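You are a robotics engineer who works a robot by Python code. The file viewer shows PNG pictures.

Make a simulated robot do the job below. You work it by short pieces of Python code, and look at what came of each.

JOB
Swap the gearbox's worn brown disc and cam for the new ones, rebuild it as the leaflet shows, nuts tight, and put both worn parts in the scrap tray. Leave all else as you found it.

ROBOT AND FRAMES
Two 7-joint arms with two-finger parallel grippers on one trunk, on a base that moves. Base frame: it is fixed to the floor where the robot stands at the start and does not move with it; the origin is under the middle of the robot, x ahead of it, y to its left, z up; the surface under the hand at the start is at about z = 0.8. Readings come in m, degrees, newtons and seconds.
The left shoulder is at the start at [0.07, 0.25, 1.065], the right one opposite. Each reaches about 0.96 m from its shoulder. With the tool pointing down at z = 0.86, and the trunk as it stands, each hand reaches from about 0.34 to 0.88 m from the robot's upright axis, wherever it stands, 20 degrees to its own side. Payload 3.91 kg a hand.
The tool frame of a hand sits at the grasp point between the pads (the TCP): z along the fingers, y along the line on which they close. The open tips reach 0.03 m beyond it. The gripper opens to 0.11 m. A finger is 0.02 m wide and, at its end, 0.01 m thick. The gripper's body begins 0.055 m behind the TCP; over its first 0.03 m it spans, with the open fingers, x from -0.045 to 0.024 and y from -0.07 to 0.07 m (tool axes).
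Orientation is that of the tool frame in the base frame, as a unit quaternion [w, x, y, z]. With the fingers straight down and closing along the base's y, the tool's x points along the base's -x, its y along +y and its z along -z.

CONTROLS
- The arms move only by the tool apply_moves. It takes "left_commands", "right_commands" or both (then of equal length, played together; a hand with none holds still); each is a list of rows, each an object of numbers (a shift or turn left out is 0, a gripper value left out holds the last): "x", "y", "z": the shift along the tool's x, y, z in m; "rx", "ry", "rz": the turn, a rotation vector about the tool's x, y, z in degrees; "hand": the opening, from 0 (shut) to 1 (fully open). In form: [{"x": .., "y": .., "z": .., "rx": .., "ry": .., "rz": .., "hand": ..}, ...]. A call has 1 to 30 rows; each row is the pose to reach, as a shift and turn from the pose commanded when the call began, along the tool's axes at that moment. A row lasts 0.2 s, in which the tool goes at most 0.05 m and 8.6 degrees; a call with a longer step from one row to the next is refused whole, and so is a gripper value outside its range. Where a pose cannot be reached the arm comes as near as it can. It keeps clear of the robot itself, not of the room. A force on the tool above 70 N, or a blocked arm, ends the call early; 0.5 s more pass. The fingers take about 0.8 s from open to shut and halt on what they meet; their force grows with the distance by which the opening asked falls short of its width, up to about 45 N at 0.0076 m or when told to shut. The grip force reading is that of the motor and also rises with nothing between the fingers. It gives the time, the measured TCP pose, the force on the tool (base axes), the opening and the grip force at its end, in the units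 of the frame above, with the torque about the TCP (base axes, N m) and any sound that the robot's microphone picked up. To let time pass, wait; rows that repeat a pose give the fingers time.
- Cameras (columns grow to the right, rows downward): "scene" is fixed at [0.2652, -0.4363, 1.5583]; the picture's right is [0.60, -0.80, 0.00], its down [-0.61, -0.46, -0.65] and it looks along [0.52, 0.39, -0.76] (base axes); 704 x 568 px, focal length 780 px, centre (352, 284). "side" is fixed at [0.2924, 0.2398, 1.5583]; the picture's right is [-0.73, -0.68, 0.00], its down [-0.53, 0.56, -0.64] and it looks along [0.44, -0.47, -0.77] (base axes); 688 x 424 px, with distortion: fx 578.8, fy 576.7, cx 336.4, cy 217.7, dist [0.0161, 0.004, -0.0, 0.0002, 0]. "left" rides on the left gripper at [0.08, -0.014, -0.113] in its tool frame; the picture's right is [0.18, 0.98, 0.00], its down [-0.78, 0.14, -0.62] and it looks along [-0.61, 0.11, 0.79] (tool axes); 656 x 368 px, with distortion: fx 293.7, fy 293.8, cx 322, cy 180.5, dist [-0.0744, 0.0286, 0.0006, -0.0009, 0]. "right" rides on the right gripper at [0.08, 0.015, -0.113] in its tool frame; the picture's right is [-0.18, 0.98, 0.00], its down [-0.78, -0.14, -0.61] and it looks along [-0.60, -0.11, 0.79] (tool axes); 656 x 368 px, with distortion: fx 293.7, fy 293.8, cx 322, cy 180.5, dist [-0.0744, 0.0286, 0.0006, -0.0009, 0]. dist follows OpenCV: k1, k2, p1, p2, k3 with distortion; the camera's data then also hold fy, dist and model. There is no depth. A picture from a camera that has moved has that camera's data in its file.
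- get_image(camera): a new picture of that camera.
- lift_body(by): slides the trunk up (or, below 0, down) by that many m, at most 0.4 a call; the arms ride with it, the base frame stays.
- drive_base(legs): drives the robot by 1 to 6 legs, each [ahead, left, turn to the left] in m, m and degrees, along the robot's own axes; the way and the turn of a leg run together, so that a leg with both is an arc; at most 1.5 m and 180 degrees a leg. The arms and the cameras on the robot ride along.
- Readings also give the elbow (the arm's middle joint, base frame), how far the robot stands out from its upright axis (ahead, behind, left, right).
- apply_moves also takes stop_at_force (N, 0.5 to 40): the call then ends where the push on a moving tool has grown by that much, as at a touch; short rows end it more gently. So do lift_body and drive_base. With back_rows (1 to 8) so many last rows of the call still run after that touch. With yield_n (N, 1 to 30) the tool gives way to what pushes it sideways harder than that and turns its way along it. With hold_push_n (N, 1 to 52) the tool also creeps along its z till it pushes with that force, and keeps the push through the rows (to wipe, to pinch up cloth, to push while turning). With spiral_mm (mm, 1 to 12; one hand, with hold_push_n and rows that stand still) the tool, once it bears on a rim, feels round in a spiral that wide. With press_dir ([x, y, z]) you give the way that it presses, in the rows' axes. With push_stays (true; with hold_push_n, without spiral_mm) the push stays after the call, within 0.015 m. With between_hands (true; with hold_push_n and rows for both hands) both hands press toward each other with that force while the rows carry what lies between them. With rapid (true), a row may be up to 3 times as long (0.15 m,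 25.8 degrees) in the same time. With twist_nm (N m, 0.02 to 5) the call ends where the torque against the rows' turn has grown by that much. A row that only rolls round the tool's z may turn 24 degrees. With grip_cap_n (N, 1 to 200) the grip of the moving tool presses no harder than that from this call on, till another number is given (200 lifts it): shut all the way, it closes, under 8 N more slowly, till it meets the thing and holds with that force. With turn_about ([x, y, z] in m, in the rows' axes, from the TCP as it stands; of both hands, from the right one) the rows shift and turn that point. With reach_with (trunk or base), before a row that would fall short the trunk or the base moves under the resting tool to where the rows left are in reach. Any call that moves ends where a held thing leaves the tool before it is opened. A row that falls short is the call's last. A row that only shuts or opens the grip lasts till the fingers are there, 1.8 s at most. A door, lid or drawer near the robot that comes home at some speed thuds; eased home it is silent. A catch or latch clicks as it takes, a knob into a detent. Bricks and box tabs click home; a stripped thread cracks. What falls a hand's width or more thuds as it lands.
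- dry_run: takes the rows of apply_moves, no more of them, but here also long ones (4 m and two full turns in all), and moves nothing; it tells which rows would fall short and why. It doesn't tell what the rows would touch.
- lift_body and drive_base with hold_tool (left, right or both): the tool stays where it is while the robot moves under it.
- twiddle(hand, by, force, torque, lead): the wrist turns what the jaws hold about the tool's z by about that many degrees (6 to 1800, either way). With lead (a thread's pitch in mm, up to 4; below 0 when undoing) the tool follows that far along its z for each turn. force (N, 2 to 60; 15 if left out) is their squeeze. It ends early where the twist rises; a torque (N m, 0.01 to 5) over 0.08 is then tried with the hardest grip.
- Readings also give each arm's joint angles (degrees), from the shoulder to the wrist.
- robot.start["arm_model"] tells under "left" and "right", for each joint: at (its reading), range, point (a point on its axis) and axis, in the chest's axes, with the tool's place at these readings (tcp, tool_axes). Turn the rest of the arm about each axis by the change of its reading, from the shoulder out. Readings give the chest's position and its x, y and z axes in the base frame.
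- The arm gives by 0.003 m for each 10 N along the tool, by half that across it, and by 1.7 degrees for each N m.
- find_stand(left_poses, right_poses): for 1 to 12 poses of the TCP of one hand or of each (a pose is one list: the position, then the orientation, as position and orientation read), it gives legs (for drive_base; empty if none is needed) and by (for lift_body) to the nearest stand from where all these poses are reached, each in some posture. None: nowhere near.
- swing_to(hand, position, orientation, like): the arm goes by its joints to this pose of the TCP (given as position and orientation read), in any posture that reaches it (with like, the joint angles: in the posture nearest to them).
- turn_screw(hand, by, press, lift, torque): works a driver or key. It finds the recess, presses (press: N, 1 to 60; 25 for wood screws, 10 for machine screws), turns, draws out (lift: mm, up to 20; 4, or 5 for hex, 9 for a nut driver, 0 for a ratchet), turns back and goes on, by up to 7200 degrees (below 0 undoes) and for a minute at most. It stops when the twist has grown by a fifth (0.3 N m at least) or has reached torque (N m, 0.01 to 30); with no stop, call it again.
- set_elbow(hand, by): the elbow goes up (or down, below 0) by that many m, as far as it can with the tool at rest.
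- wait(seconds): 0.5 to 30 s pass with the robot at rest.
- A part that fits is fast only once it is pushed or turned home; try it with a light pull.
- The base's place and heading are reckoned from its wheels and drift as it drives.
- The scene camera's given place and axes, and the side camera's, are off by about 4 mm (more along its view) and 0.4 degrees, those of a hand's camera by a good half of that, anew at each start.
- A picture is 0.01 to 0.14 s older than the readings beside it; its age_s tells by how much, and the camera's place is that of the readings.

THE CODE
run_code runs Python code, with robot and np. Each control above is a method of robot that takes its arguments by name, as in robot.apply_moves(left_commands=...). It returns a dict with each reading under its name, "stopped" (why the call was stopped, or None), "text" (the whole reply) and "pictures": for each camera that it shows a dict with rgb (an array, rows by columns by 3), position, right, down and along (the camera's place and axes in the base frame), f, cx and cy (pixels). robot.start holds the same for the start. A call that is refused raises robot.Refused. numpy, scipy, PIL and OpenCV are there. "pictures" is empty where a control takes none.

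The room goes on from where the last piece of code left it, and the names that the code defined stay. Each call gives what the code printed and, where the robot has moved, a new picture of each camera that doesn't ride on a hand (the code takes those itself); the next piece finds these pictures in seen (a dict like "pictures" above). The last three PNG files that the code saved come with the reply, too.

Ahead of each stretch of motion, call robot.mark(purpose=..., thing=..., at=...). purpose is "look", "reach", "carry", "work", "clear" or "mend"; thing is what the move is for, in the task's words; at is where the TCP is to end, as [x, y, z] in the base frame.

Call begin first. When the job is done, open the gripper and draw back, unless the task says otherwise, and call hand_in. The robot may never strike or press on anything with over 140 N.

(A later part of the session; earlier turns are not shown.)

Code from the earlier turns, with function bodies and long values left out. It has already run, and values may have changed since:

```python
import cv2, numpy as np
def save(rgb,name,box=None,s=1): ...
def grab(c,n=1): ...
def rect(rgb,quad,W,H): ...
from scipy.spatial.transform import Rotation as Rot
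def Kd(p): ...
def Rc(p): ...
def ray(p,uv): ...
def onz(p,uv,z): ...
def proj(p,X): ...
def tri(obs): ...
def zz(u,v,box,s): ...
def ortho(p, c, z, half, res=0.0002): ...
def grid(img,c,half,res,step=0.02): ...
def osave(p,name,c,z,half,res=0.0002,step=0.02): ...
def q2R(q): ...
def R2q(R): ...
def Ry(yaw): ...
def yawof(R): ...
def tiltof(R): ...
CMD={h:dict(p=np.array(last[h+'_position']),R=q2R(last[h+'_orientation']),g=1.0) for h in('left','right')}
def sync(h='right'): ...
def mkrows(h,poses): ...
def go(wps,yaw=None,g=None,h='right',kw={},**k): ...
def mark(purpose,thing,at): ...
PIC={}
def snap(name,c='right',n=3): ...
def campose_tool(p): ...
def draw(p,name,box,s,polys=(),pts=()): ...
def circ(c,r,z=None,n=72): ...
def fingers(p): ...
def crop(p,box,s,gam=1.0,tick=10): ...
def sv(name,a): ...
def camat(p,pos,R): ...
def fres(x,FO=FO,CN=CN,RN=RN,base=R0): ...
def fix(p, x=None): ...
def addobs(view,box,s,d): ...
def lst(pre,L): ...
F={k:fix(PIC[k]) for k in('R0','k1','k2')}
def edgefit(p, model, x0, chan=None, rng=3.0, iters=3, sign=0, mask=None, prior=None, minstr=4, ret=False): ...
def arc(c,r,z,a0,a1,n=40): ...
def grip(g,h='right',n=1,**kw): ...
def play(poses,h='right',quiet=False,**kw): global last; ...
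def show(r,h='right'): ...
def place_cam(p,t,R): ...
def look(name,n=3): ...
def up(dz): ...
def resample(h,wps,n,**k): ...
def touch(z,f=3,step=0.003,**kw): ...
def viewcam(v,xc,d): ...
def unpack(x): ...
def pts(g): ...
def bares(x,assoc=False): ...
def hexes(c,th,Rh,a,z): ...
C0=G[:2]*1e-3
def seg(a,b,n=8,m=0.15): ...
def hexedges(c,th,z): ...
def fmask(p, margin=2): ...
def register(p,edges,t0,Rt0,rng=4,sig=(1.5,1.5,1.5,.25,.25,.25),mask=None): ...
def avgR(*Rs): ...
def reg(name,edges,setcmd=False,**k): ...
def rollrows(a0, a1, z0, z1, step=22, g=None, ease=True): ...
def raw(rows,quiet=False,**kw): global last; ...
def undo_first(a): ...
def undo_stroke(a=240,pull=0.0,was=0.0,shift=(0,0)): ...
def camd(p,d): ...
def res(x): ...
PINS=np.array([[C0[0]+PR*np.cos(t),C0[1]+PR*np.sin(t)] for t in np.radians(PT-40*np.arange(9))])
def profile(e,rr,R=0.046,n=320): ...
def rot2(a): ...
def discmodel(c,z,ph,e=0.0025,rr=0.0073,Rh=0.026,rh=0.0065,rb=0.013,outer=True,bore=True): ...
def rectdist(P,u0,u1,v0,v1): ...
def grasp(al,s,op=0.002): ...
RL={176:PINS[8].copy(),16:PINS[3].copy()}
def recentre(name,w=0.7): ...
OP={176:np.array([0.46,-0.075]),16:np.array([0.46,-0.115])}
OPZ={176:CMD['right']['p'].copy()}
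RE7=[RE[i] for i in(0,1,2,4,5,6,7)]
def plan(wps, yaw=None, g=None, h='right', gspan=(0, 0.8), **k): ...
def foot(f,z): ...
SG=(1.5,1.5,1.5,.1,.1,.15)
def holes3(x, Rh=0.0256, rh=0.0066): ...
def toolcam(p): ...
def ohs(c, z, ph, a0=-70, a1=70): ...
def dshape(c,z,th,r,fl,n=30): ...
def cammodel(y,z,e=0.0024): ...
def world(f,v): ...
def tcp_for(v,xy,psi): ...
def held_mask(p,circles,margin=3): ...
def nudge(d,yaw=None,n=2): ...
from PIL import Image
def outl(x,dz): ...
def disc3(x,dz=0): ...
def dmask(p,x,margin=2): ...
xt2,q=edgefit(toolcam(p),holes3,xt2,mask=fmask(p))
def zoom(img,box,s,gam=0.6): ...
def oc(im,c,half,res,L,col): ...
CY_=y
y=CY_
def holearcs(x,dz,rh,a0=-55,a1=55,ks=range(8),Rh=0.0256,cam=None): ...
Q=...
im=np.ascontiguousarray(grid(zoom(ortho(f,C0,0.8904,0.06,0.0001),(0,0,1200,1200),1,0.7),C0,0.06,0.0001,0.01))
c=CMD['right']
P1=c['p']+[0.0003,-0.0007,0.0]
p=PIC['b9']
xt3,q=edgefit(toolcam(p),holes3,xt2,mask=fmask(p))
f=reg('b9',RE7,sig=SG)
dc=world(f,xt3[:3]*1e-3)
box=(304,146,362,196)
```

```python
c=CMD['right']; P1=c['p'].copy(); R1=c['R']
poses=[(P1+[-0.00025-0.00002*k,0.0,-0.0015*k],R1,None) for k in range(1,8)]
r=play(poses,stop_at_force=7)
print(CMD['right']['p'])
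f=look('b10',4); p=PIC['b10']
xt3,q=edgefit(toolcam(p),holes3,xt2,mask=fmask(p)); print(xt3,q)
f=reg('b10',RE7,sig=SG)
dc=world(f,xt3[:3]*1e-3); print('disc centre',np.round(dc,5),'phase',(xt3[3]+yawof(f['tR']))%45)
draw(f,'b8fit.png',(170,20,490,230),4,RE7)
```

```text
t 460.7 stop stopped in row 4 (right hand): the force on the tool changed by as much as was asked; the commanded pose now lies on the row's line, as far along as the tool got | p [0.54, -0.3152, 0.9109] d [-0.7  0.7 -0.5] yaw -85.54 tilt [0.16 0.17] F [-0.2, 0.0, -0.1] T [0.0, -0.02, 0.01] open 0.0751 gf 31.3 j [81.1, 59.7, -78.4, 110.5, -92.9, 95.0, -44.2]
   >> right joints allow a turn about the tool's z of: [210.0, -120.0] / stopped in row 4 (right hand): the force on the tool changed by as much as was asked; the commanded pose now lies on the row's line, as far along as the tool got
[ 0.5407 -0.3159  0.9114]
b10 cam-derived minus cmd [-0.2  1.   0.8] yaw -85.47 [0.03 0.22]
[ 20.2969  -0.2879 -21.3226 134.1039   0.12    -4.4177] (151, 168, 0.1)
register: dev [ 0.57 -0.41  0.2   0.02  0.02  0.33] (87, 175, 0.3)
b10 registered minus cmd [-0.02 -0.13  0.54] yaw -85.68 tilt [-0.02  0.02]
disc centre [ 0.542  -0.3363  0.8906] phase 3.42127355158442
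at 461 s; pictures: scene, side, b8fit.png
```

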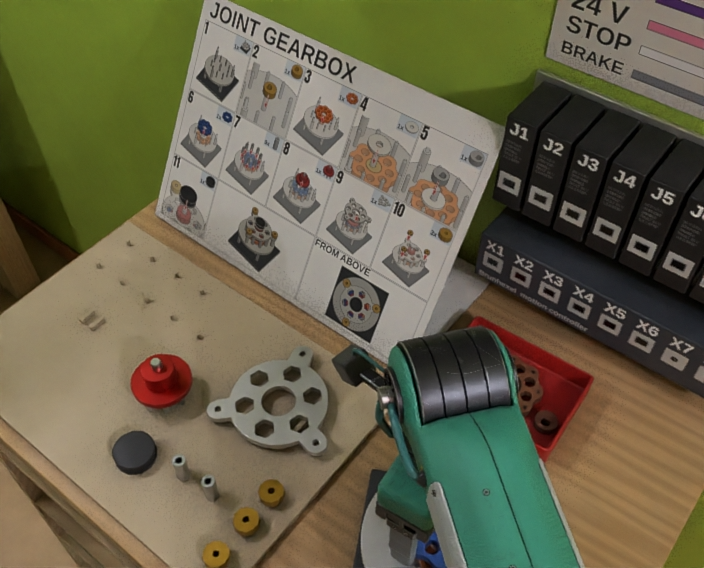

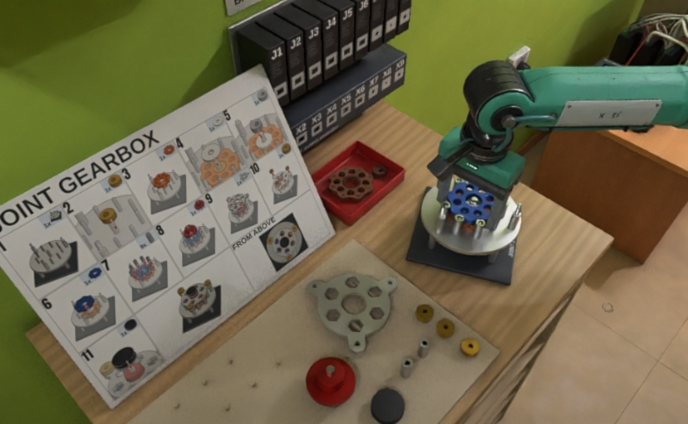

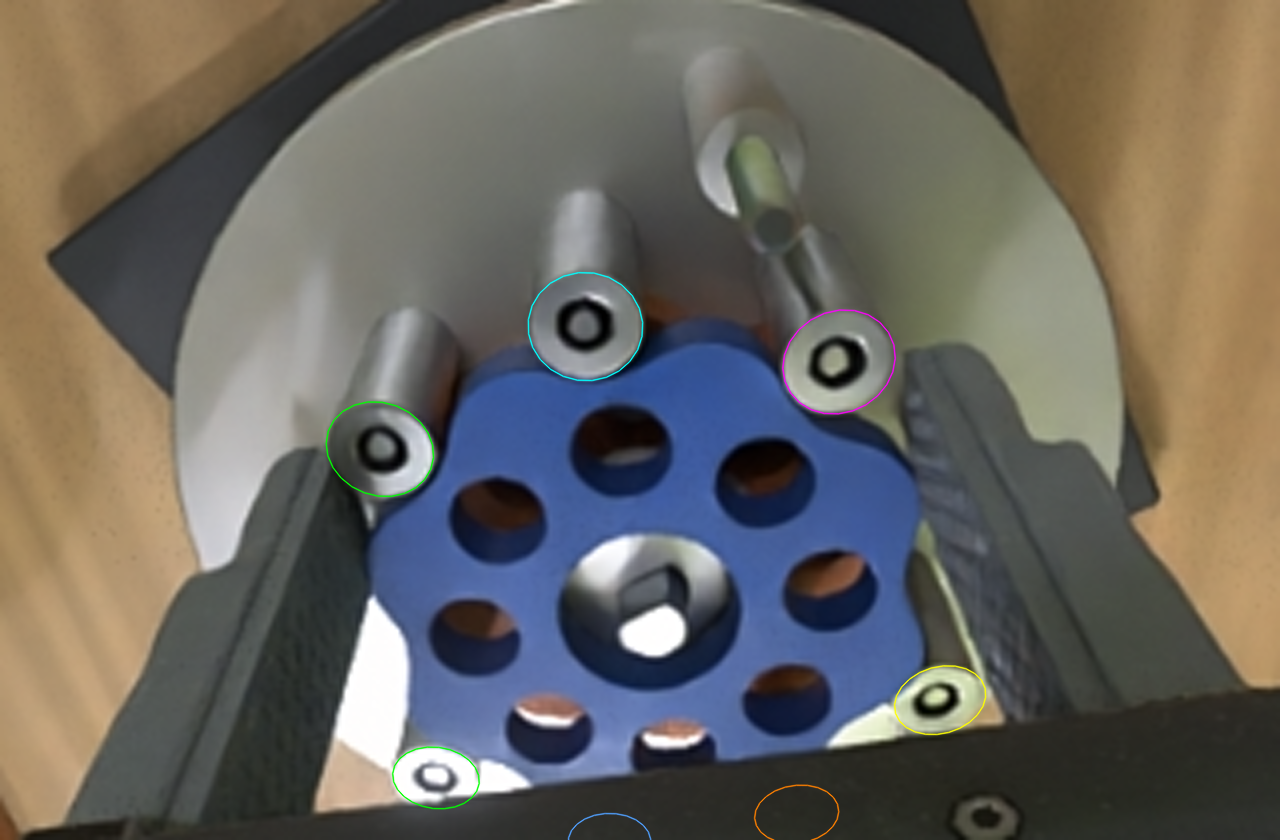

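```python
p=snap('b10z',n=10)
box=(304,146,362,196)
Image.fromarray(np.hstack([zoom(PIC[k]['rgb'],box,13,0.5) for k in ('b9','b10z')])).save('z.png')
def ring(f_,x,dz,r,n=72):
    Rm=Rot.from_rotvec([x[4],x[5],0],degrees=True).as_matrix()
    return np.array([world(f_,v) for v in circ((0,0),r,dz,n)@Rm.T+x[:3]*1e-3])
out=[]
for k,img in (('b6',PIC['b6']['rgb']),('b8',PIC['b8']['rgb']),('b10',p['rgb'])):
    f_=dict(F[k]); f_['rgb']=img
    x_,q=edgefit(toolcam(dict(PIC[k],rgb=img)),holes3,xt3 if k=='b10' else xt2,mask=fmask(PIC[k]))
    zb=0.8812
    im=np.ascontiguousarray(grid(zoom(ortho(f_,C0,zb,0.0175,0.00007),(0,0,500,500),1,0.5),C0,0.0175,0.00007,0.005))
    B=ring(f_,x_,-0.010,0.013); dc=B[:-1].mean(0); print(k,np.round(dc,5),B[:,2].min(),B[:,2].max())
    Bp=np.array([np.ravel(onz(f_,u,zb)) for u in proj(f_,B)])
    oc(im,C0,0.0175,0.00007,Bp,(0,255,0))
    for L in cammodel([dc[0],dc[1],115,y[3]*1e-3,y[4]*1e-3,y[5]*1e-3],zb,y[6]*1e-3)[1:]: oc(im,C0,0.0175,0.00007,L,(255,0,0))
    out.append(im)
Image.fromarray(np.hstack(out)).save('o.png')
Image.fromarray(zoom(seen['side']['rgb'],(430,160,520,250),10,0.7)).save('z2.png')
```

```text
b6 [ 0.5424 -0.337   0.881 ] 0.8808649226566542 0.8811825158290847
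b8 [ 0.5415 -0.3362  0.8806] 0.880350465631911 0.8807698175239589
b10 [ 0.542  -0.3371  0.8806] 0.879627174917887 0.8816357447151458
at 461 s; pictures: z.png, o.png, z2.png
```

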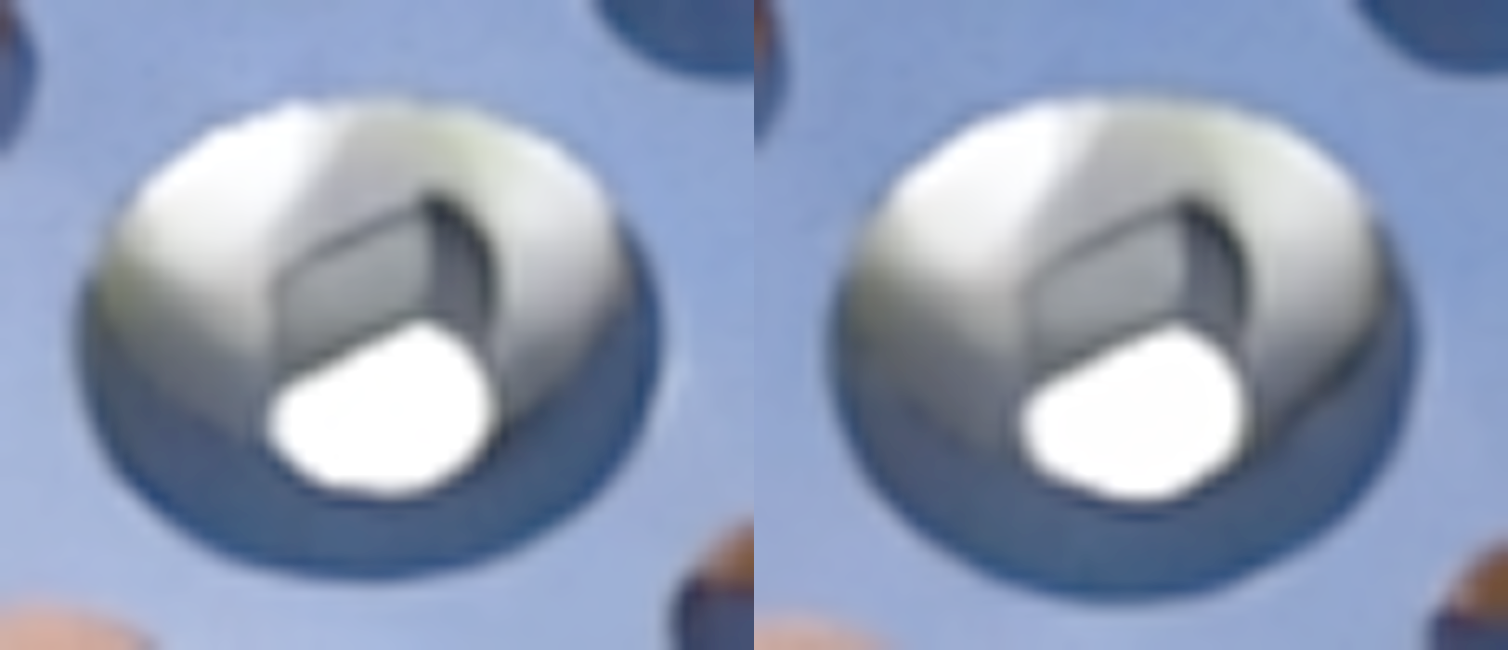

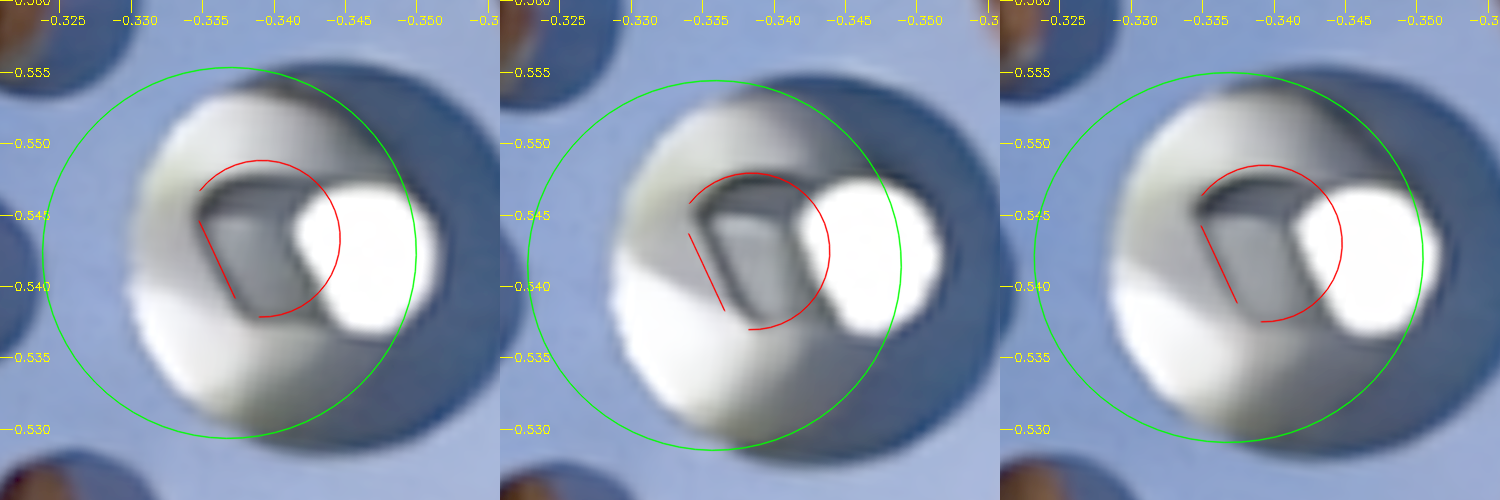

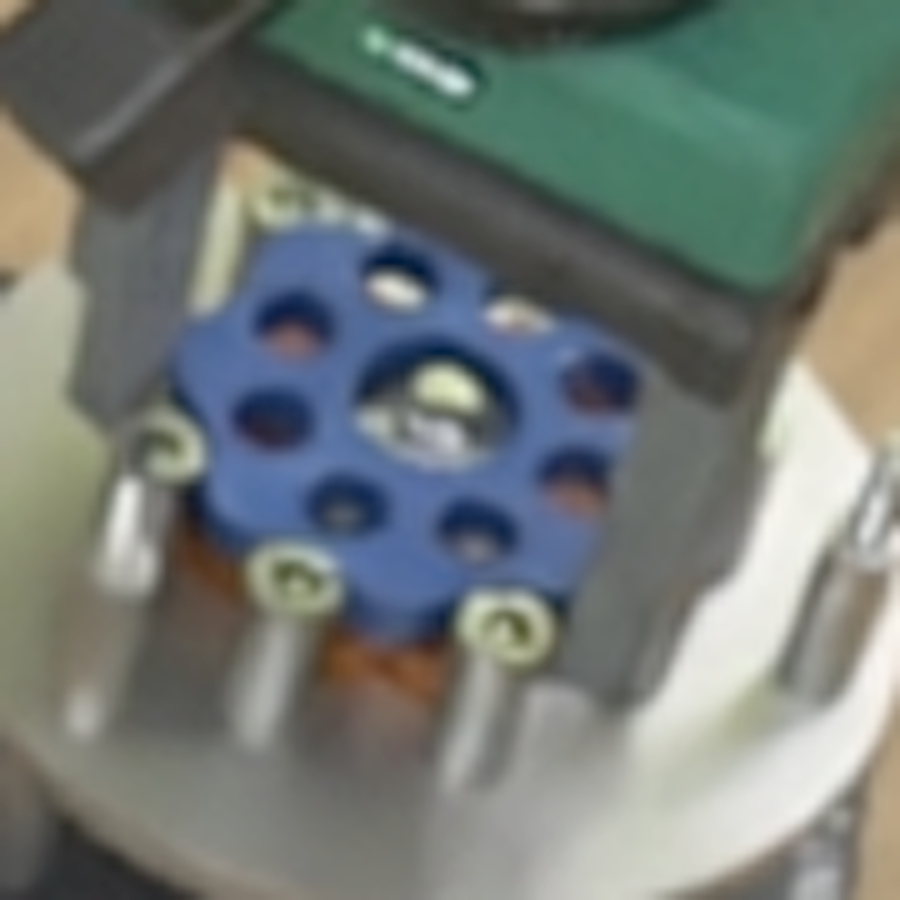

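```python
c=CMD['right']; P1=c['p']+[-0.0006,-0.0005,0.0002]
r=play([(P1,c['R'],None)]*2)
def borecheck(k,zb=0.8812,name='o.png',x0=None):
    global xt3
    f_=look(k,8); p=PIC[k]
    x_,q=edgefit(toolcam(p),holes3,xt3 if x0 is None else x0,mask=fmask(p)); print(x_,q); xt3=x_
    f_=reg(k,RE7,sig=SG)
    im=np.ascontiguousarray(grid(zoom(ortho(f_,C0,zb,0.0175,0.00005),(0,0,700,700),1,0.5),C0,0.0175,0.00005,0.005))
    B=ring(f_,x_,-0.010,0.013); dc=B[:-1].mean(0); print(k,'bore bottom',np.round(dc,5),'top',np.round(world(f_,x_[:3]*1e-3),5))
    Bp=np.array([np.ravel(onz(f_,u,zb)) for u in proj(f_,B)])
    oc(im,C0,0.0175,0.00005,Bp,(0,255,0))
    y=CY_
    for L in cammodel([dc[0],dc[1],115,y[3]*1e-3,y[4]*1e-3,y[5]*1e-3],zb,y[6]*1e-3)[1:]: oc(im,C0,0.0175,0.00005,L,(255,0,0))
    Image.fromarray(np.hstack([im,zoom(p['rgb'],(304,146,362,196),14,0.5)])).save(name)
borecheck('b11')
```

```text
t 461.4 stop None | p [0.5414, -0.3139, 0.9109] d [ 1.3  2.5 -0.7] yaw -85.54 tilt [0.16 0.17] F [0.2, -0.1, 0.1] T [0.03, 0.01, 0.03] open 0.0751 gf 30.7 j [81.1, 59.7, -78.4, 110.6, -92.9, 94.9, -44.1]
   >> right joints allow a turn about the tool's z of: [210.0, -120.0]
b11 cam-derived minus cmd [0.2 2.8 0.4] yaw -85.51 [0.03 0.22]
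[ 20.32    -0.3002 -21.3586 134.0744   0.0854  -4.4258] (153, 168, 0.1)
register: dev [-0.26 -0.76  0.19  0.01  0.02  0.31] (83, 175, 0.29)
b11 registered minus cmd [-0.03  0.71  0.33] yaw -85.70 tilt [-0.02  0.01]
b11 bore bottom [ 0.5414 -0.3367  0.8806] top [ 0.5413 -0.336   0.8906]
at 461 s; pictures: scene, side, o.png
```

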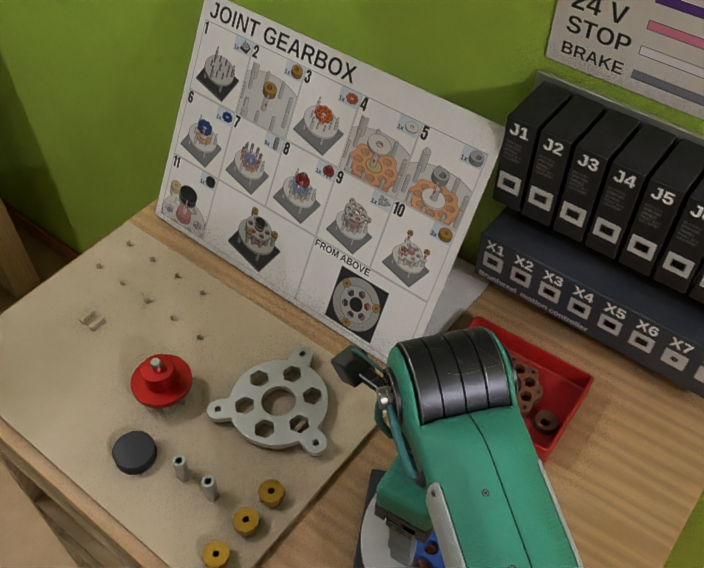

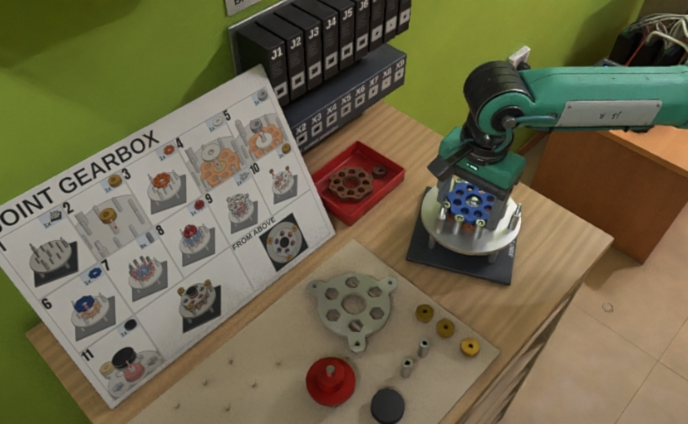

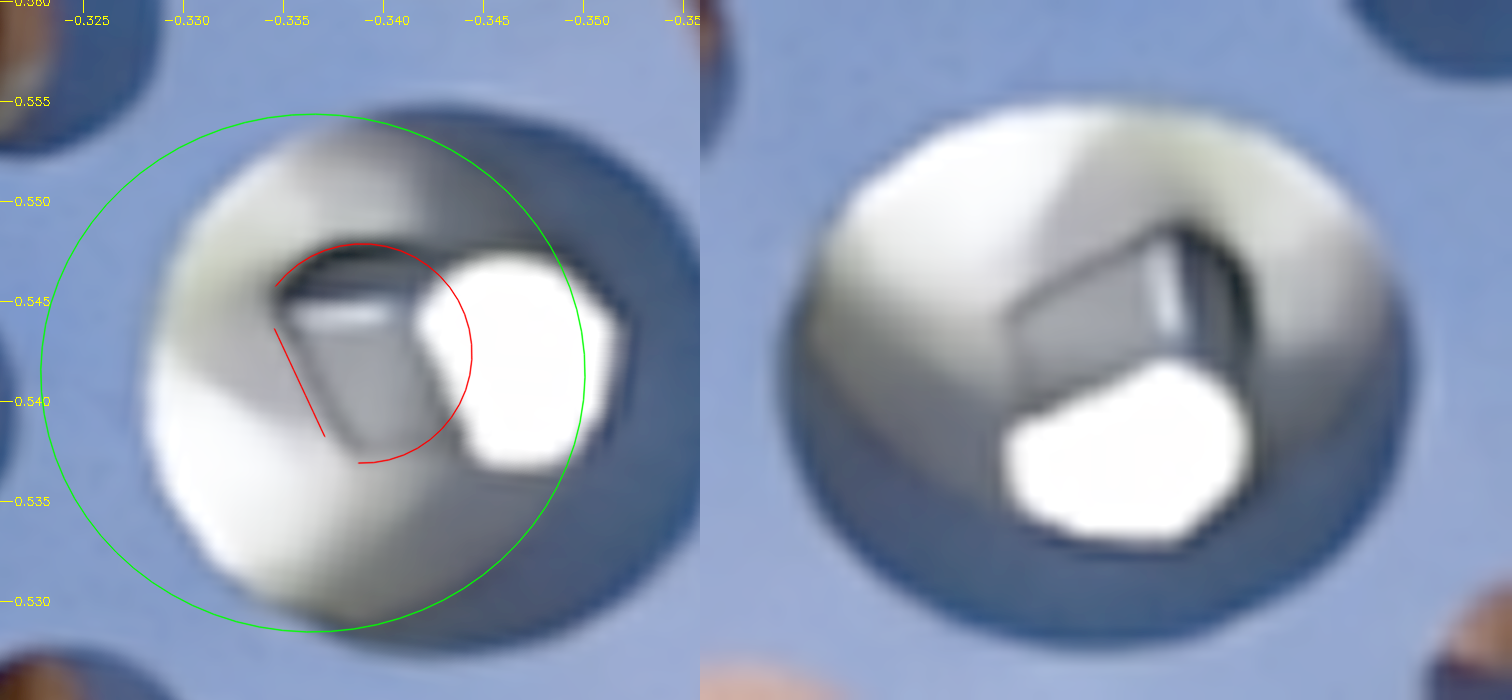

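```python
c=CMD['right']; P1=c['p']+[0.0001,-0.0012,0.0]
r=play([(P1,c['R'],None)]*2)
borecheck('b12')
```

```text
t 461.9 stop None | p [0.5408, -0.3153, 0.9129] d [0.6 2.3 1.3] yaw -85.54 tilt [0.16 0.17] F [-0.2, 0.5, -0.3] T [0.05, -0.01, 0.02] open 0.0751 gf 31.1 j [81.1, 59.9, -78.3, 110.6, -92.8, 94.9, -44.4]
   >> right joints allow a turn about the tool's z of: [210.0, -120.0]
b12 cam-derived minus cmd [0.8 2.6 0.4] yaw -85.56 [0.1  0.26]
[ 20.2898  -0.2989 -21.2825 134.0833   0.0213  -4.5533] (145, 168, 0.1)
register: dev [-0.25 -0.97  0.08  0.04  0.    0.45] (84, 175, 0.31)
b12 registered minus cmd [-0.07  0.37  0.9 ] yaw -85.56 tilt [-0.    0.04]
b12 bore bottom [ 0.5415 -0.3383  0.8813] top [ 0.5414 -0.3375  0.8912]
at 462 s; pictures: scene, side, o.png
```

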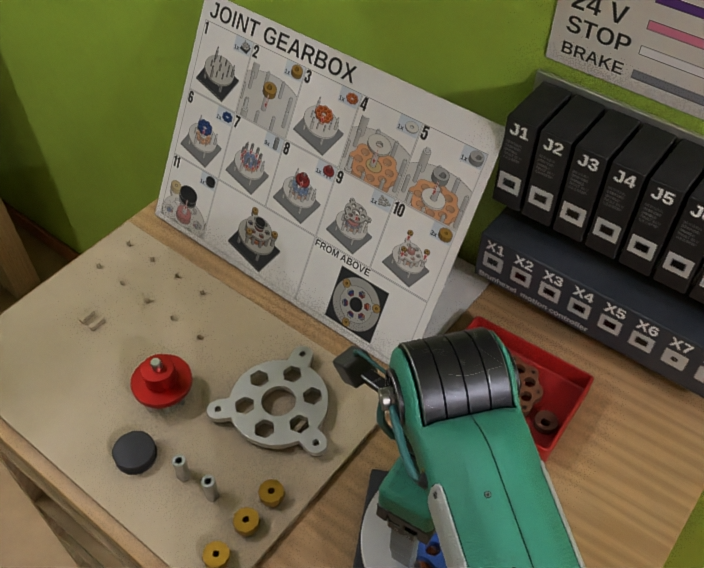

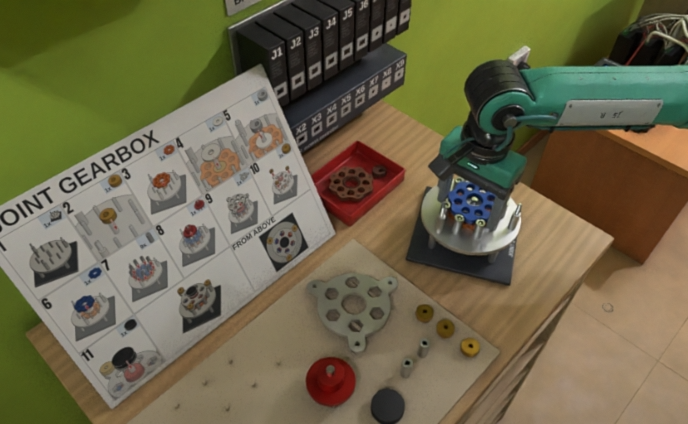

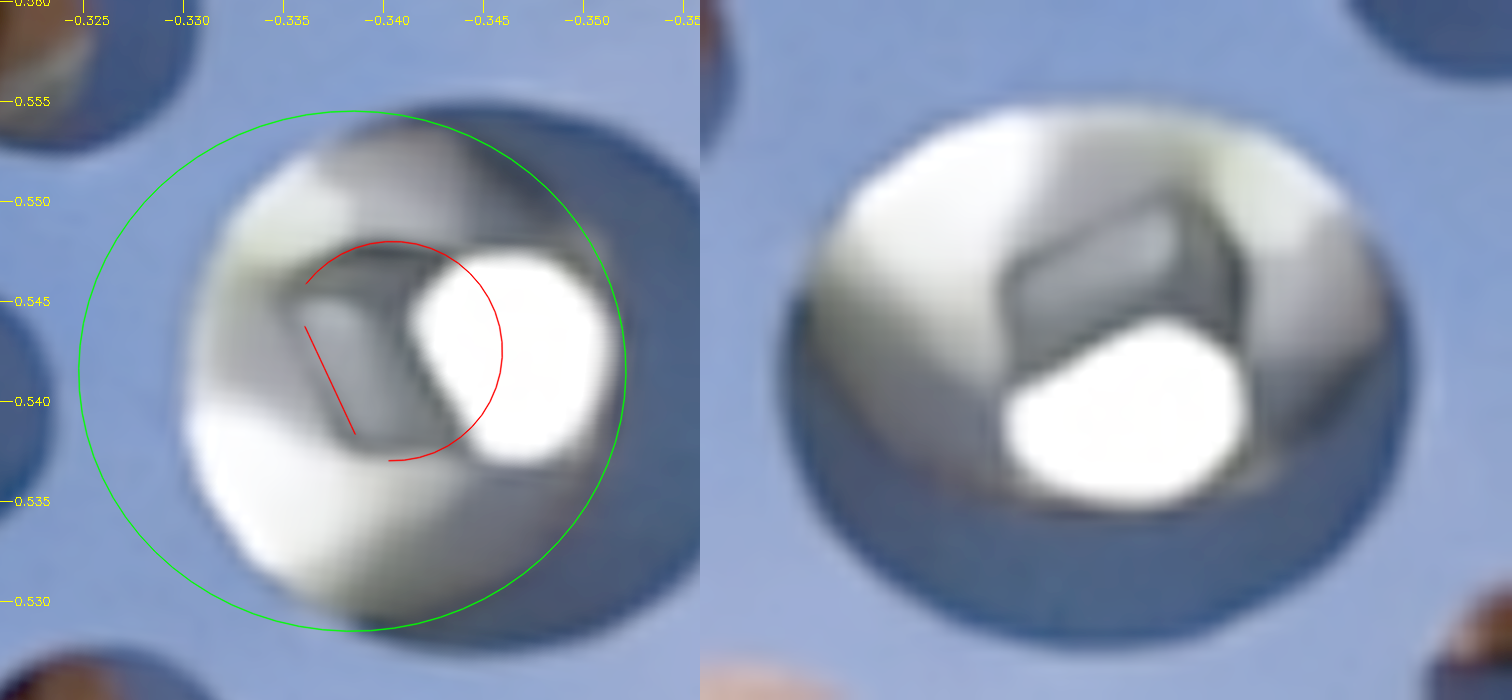

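```python
c=CMD['right']; P1=c['p'].copy(); R1=c['R']
poses=[(P1+[0,0.00025+0.00002*k,-0.0012*k],R1,None) for k in range(1,7)]
r=play(poses,stop_at_force=4)
print(CMD['right']['p'])
borecheck('b13')
draw(F['b13'],'b8fit.png',(170,20,490,230),4,RE7)
```

```text
t 463.4 stop None | p [0.541, -0.3159, 0.9041] d [ 0.8  1.3 -0.3] yaw -85.54 tilt [-0.01  0.16] F [-0.7, 1.8, 0.0] T [0.08, 0.05, -0.04] open 0.0751 gf 31.2 j [80.4, 59.9, -78.6, 110.5, -93.4, 94.3, -44.4]
   >> right joints allow a turn about the tool's z of: [210.0, -120.0]
[ 0.5402 -0.3172  0.9044]
b13 cam-derived minus cmd [-0.7  0.7  0.5] yaw -85.59 [-0.    0.29]
[ 20.2585  -0.3071 -21.2825 134.0431   0.0518  -4.364 ] (153, 168, 0.1)
register: dev [ 0.11 -0.61  0.86  0.02 -0.    0.36] (71, 175, 0.3)
b13 registered minus cmd [-0.12 -0.23  1.18] yaw -85.65 tilt [0.   0.02]
b13 bore bottom [ 0.5414 -0.3384  0.8743] top [ 0.5413 -0.3377  0.8843]
at 463 s; pictures: scene, side, o.png, b8fit.png
```

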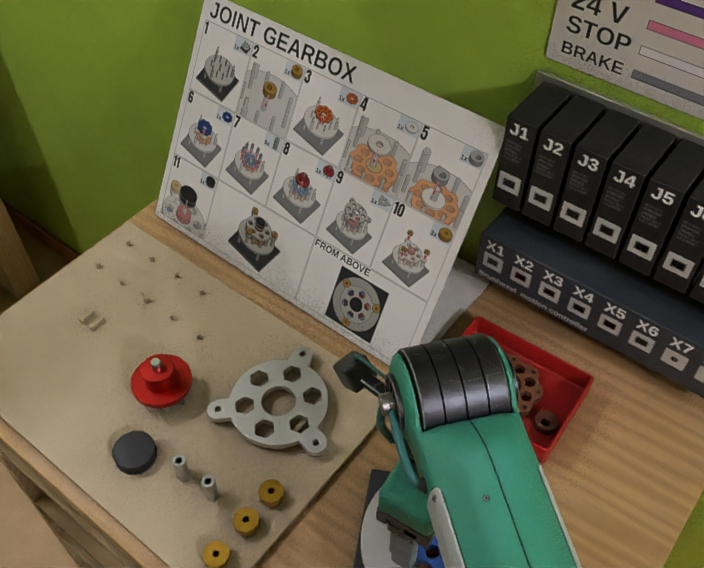

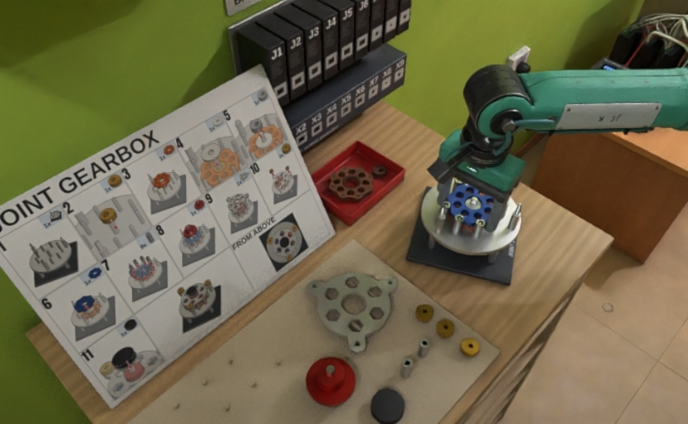

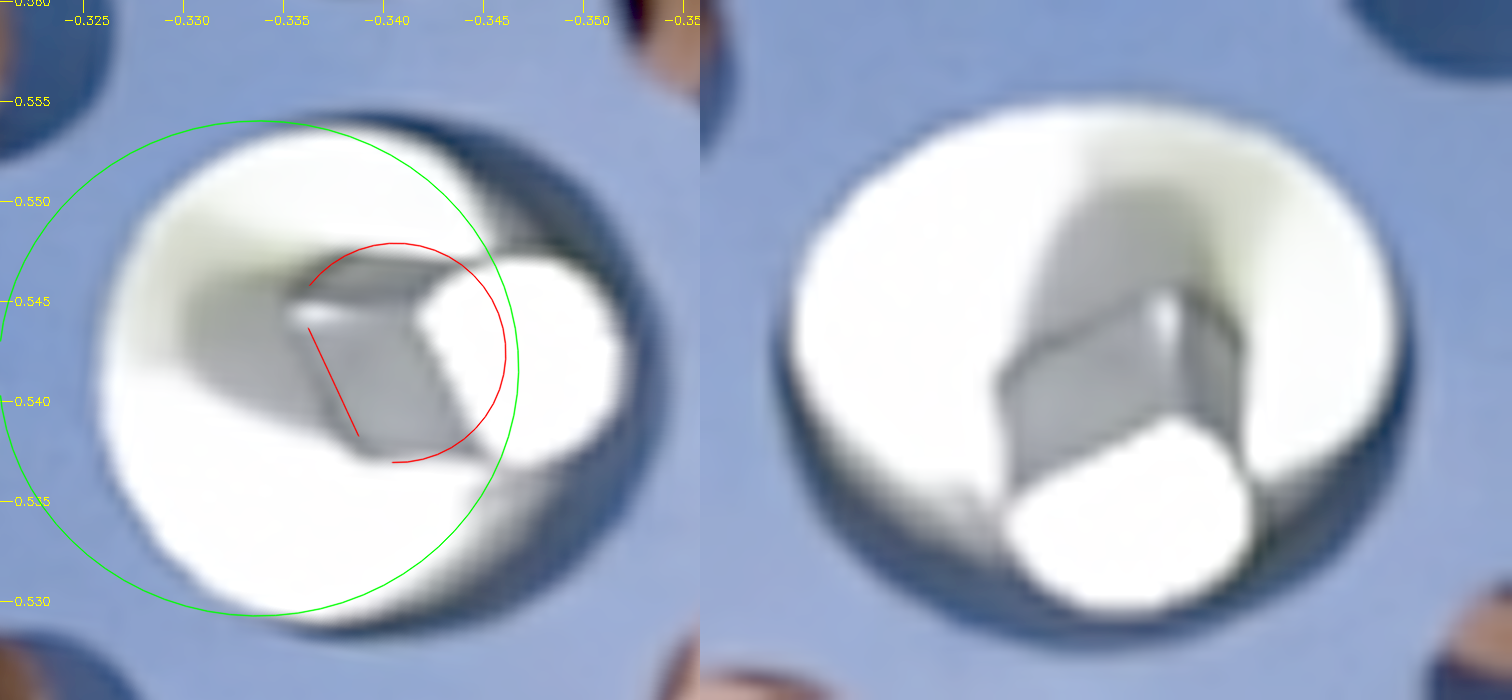

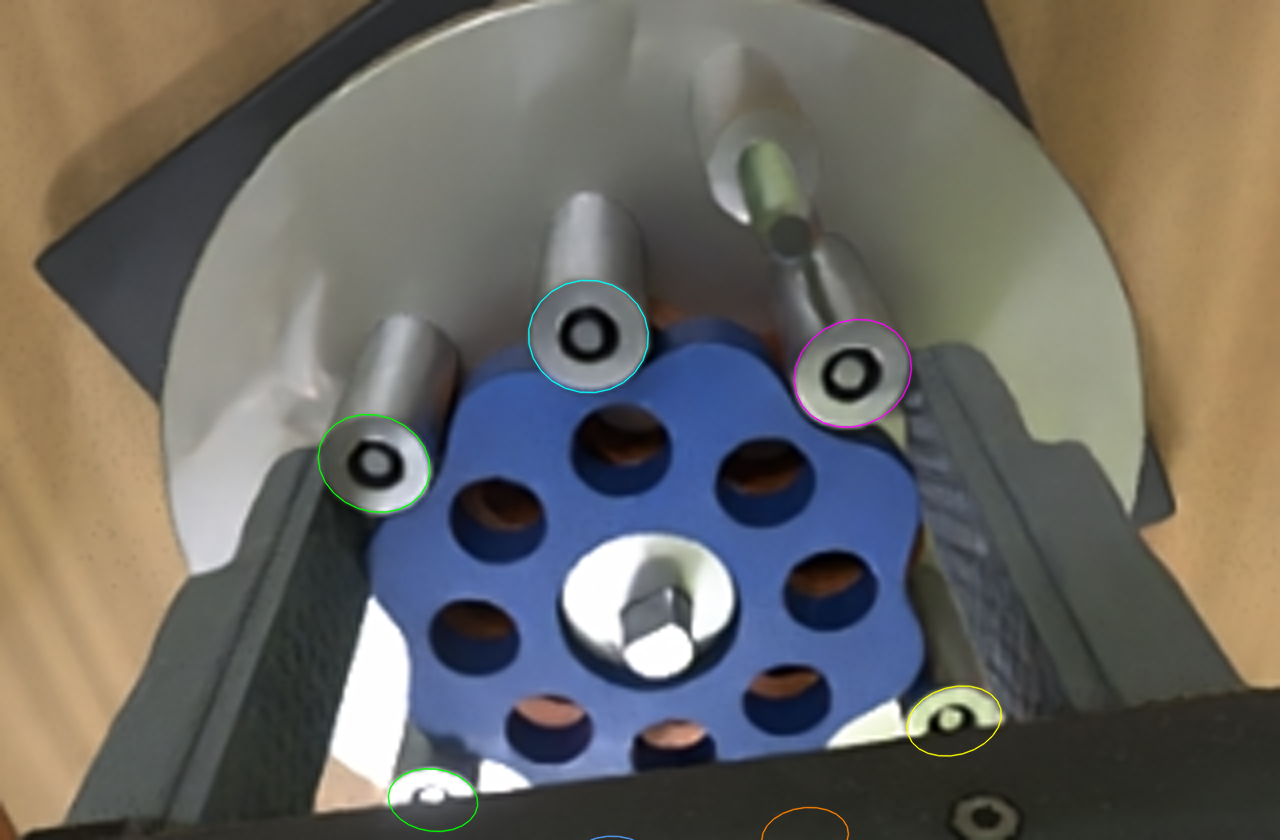

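```python
c=CMD['right']; P1=c['p']+[-0.0001,0.0008,-0.0012]
r=play([(P1,c['R'],None),(P1,c['R'],0.735)])
mark('clear','new disc',[P1[0],P1[1],0.94])
r=go([[P1[0],P1[1]+0.0003,0.925],[P1[0],P1[1]+0.0003,0.94]],step=0.015,kw=dict(stop_at_force=8) if False else {})
f=look('b14'); p=PIC['b14']
f=reg('b14',RE7,sig=SG)
def holesw(x): 
    Rm=Rot.from_rotvec([x[4],x[5],0],degrees=True).as_matrix()
    return [X@Rm.T+x[:3]*1e-3 for X in discmodel((0,0),0,x[3],Rh=0.0256,rh=0.0066,outer=False,bore=True)]
xw,q=edgefit(f,holesw,[541.5,-336.8,881.5,138.1,0,0],mask=fmask(p),rng=4); print(xw,q)
draw(f,'b8fit.png',(170,20,490,230),4,RE7+holesw(xw))
```

```text
t 464.0 stop None | p [0.5412, -0.3137, 0.9029] d [ 1.1  2.7 -0.3] yaw -86.03 tilt [ 0.33 -0.15] F [0.0, 1.1, -0.2] T [0.03, 0.01, 0.06] open 0.0814 gf 0.0 j [80.4, 59.7, -78.7, 110.7, -93.9, 94.3, -43.6]
   >> right joints allow a turn about the tool's z of: [210.0, -120.0]
t 465.2 stop None | p [0.5402, -0.3159, 0.9407] d [0.1 0.2 0.7] yaw -86.19 tilt [ 0.33 -0.15] F [-0.4, 0.6, -0.1] T [0.0, 0.0, -0.02] open 0.0814 gf 0.0 j [83.4, 59.5, -76.6, 110.6, -90.9, 98.2, -43.4]
   >> right joints allow a turn about the tool's z of: [210.0, -120.0]
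b14 cam-derived minus cmd [0.6 0.7 2.2] yaw -85.99 [ 0.24 -0.17]
register: dev [ 0.2  -0.33  1.55  0.21 -0.28  0.1 ] (154, 175, 0.3)
b14 registered minus cmd [ 0.14 -0.33  2.78] yaw -85.91 tilt [0.28 0.21]
[ 541.6391 -338.023   880.7798  138.5839   -0.0214   -0.0974] (205, 205, 0.11)
at 465 s; pictures: scene, side, b8fit.png
```

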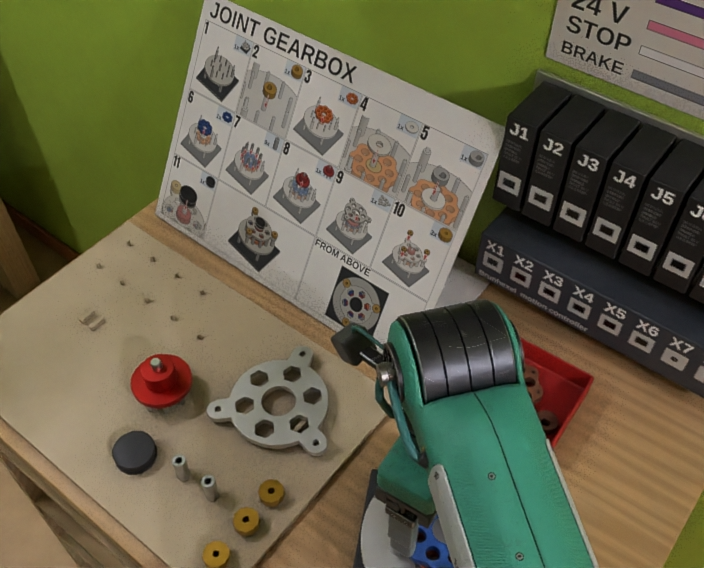

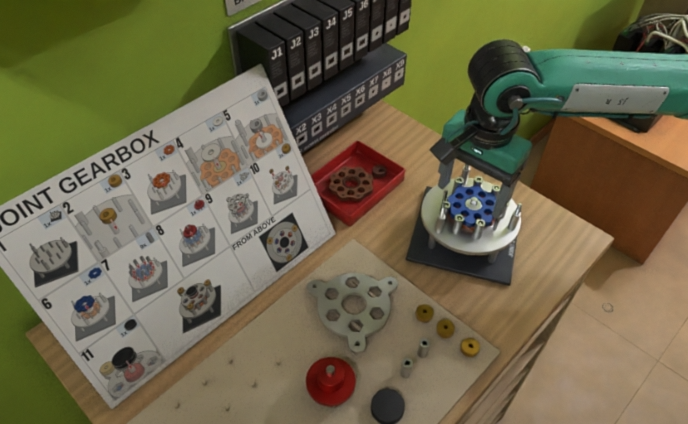

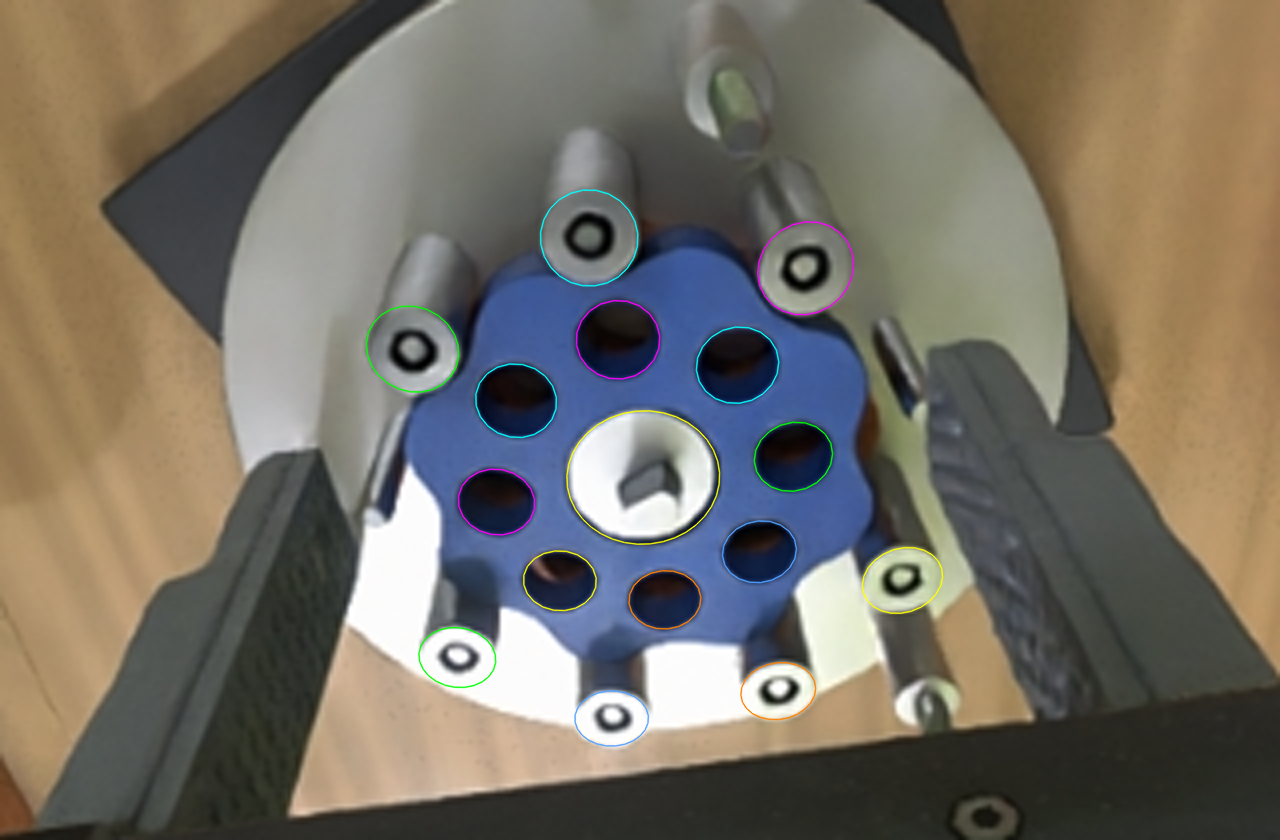

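```python
p=snap('b14z',n=8); f=dict(F['b14']); f['rgb']=p['rgb']
# true outline of the disc, from the picture on the mat
pb=PIC['b1']; tc=toolcam(pb)
xb,q=edgefit(tc,holes3,[27.7,-2.5,-44.9,129.8,0,0],mask=fmask(pb))
Rm=Rot.from_rotvec([xb[4],xb[5],0],degrees=True).as_matrix()
def outline(v,x=xb,Rm=Rm):
    Q=profile(v[0]*1e-3,v[1]*1e-3)@rot2(x[3]+v[2]).T; return np.c_[Q,np.zeros(len(Q))]@Rm.T+x[:3]*1e-3
sel=np.where(outline([2.5,7.3,0])[:,0]>xb[0]*1e-3-0.005)[0]
v,q=edgefit(tc,lambda v:[outline(v)[sel]],[2.5,7.3,0],rng=2); print('profile e, rr, dphase',v,q); PV=v
Q=profile(v[0]*1e-3,v[1]*1e-3)@rot2(xw[3]+v[2]).T+xw[:2]*1e-3
for i in range(9):
    d=np.linalg.norm(Q-PINS[i],axis=1); j=d.argmin(); n=(Q[j]-PINS[i])/d[j]
    print(i,'gap %.2f'%(d[j]*1e3-7.0),'dir %.0f'%np.degrees(np.arctan2(n[1],n[0])))
im=np.ascontiguousarray(grid(zoom(ortho(f,C0,0.8808,0.06,0.0001),(0,0,1200,1200),1,0.8),C0,0.06,0.0001,0.01))
oc(im,C0,0.06,0.0001,Q,(255,255,0))
for i in range(9): oc(im,C0,0.06,0.0001,circ(PINS[i],0.007,0),(0,255,0))
Image.fromarray(im).save('o.png')
print(OP,OPZ,RL)
for k in ('o1','o2','o3','o4','o5','o6','o7','o8'): print(k,F[k]['tp'],round(yawof(F[k]['tR']),1),F[k]['open'])
```

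```text
profile e, rr, dphase [2.4471 7.7243 0.181 ] (170, 172, 0.11)
0 gap 1.34 dir -18
1 gap 2.57 dir -98
2 gap 1.57 dir -149
3 gap 0.43 dir 179
4 gap -0.53 dir 150
5 gap -1.16 dir 119
6 gap -1.36 dir 87
7 gap -1.03 dir 58
8 gap -0.14 dir 19
{176: array([ 0.46 , -0.075]), 16: array([ 0.46 , -0.115])} {176: array([ 0.46  , -0.075 ,  0.8634]), 16: array([ 0.46  , -0.115 ,  0.8614])} {176: array([ 0.4968, -0.3349]), 16: array([ 0.5867, -0.3258])}
o1 [ 0.4979 -0.3341  0.9275] -89.9 0.024
o2 [ 0.4965 -0.3352  0.9144] -90.0 0.0123
o3 [ 0.4964 -0.335   0.9495] -90.0 0.0122
o4 [ 0.46   -0.075   0.8634] -90.0 0.0122
o5 [ 0.5862 -0.3255  0.9301] -83.9 0.0253
o6 [ 0.5865 -0.3257  0.9137] -83.9 0.0122
o7 [ 0.586  -0.3257  0.9505] -83.7 0.0122
o8 [ 0.46   -0.115   0.8614] -90.0 0.0122
at 465 s; pictures: o.png
```

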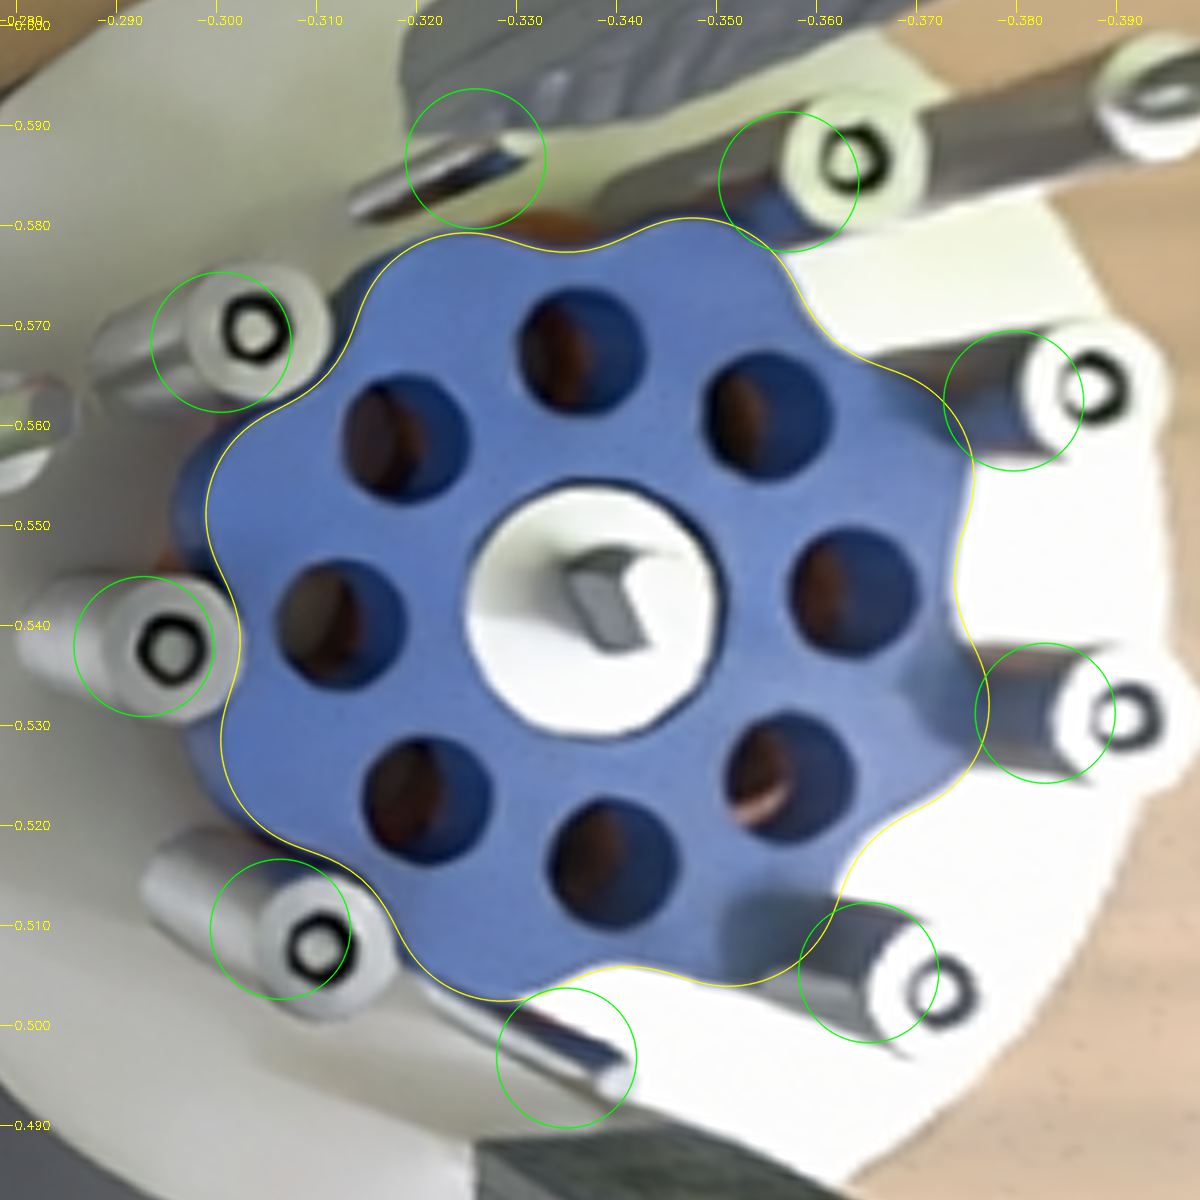

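```python
mark('reach','roller',[0.46,-0.115,0.863])
p0=CMD['right']['p']
r=go([p0+[0,0.003,0.022],[0.50,-0.21,0.955],[0.46,-0.118,0.905],[0.46,-0.115,0.878]],yaw=-90,g=0.23,gspan=(0.15,1))
f=look('p1'); p=PIC['p1']; tc=toolcam(p)
def rollfit(p,x0,r=6.85):
    tc=toolcam(p)
    x,q=edgefit(tc,lambda x:[circ(x[:2]*1e-3,x[3]*1e-3,x0[2]*1e-3,36),circ(x[:2]*1e-3,x[2]*1e-3,x0[2]*1e-3,24)],[x0[0],x0[1],3.4,r],rng=4,mask=fmask(p))
    return x,q
Image.fromarray(zoom(p['rgb'],(260,60,400,180),8,0.8)).save('z.png')
for k in ('o6','o7','o8'):
    pass
Image.fromarray(np.hstack([zoom(PIC[k]['rgb'],(290,90,370,170),6,0.8) for k in ('o6','o7','o8')])).save('z2.png')
```

```text
t 468.1 stop None | p [0.4605, -0.1126, 0.877] d [ 0.5  2.4 -1. ] yaw -89.84 tilt [ 0.16 -0.16] F [-0.5, 0.6, 0.0] T [0.01, 0.0, 0.04] open 0.0254 gf 0.1 j [79.9, 37.3, -83.1, 121.4, -96.7, 94.9, -6.9]
   >> right joints allow a turn about the tool's z of: [180.0, -160.0]
p1 cam-derived minus cmd [1.4 2.2 0.3] yaw -89.78 [ 0.08 -0.07]
at 468 s; pictures: scene, side, z.png, z2.png
```

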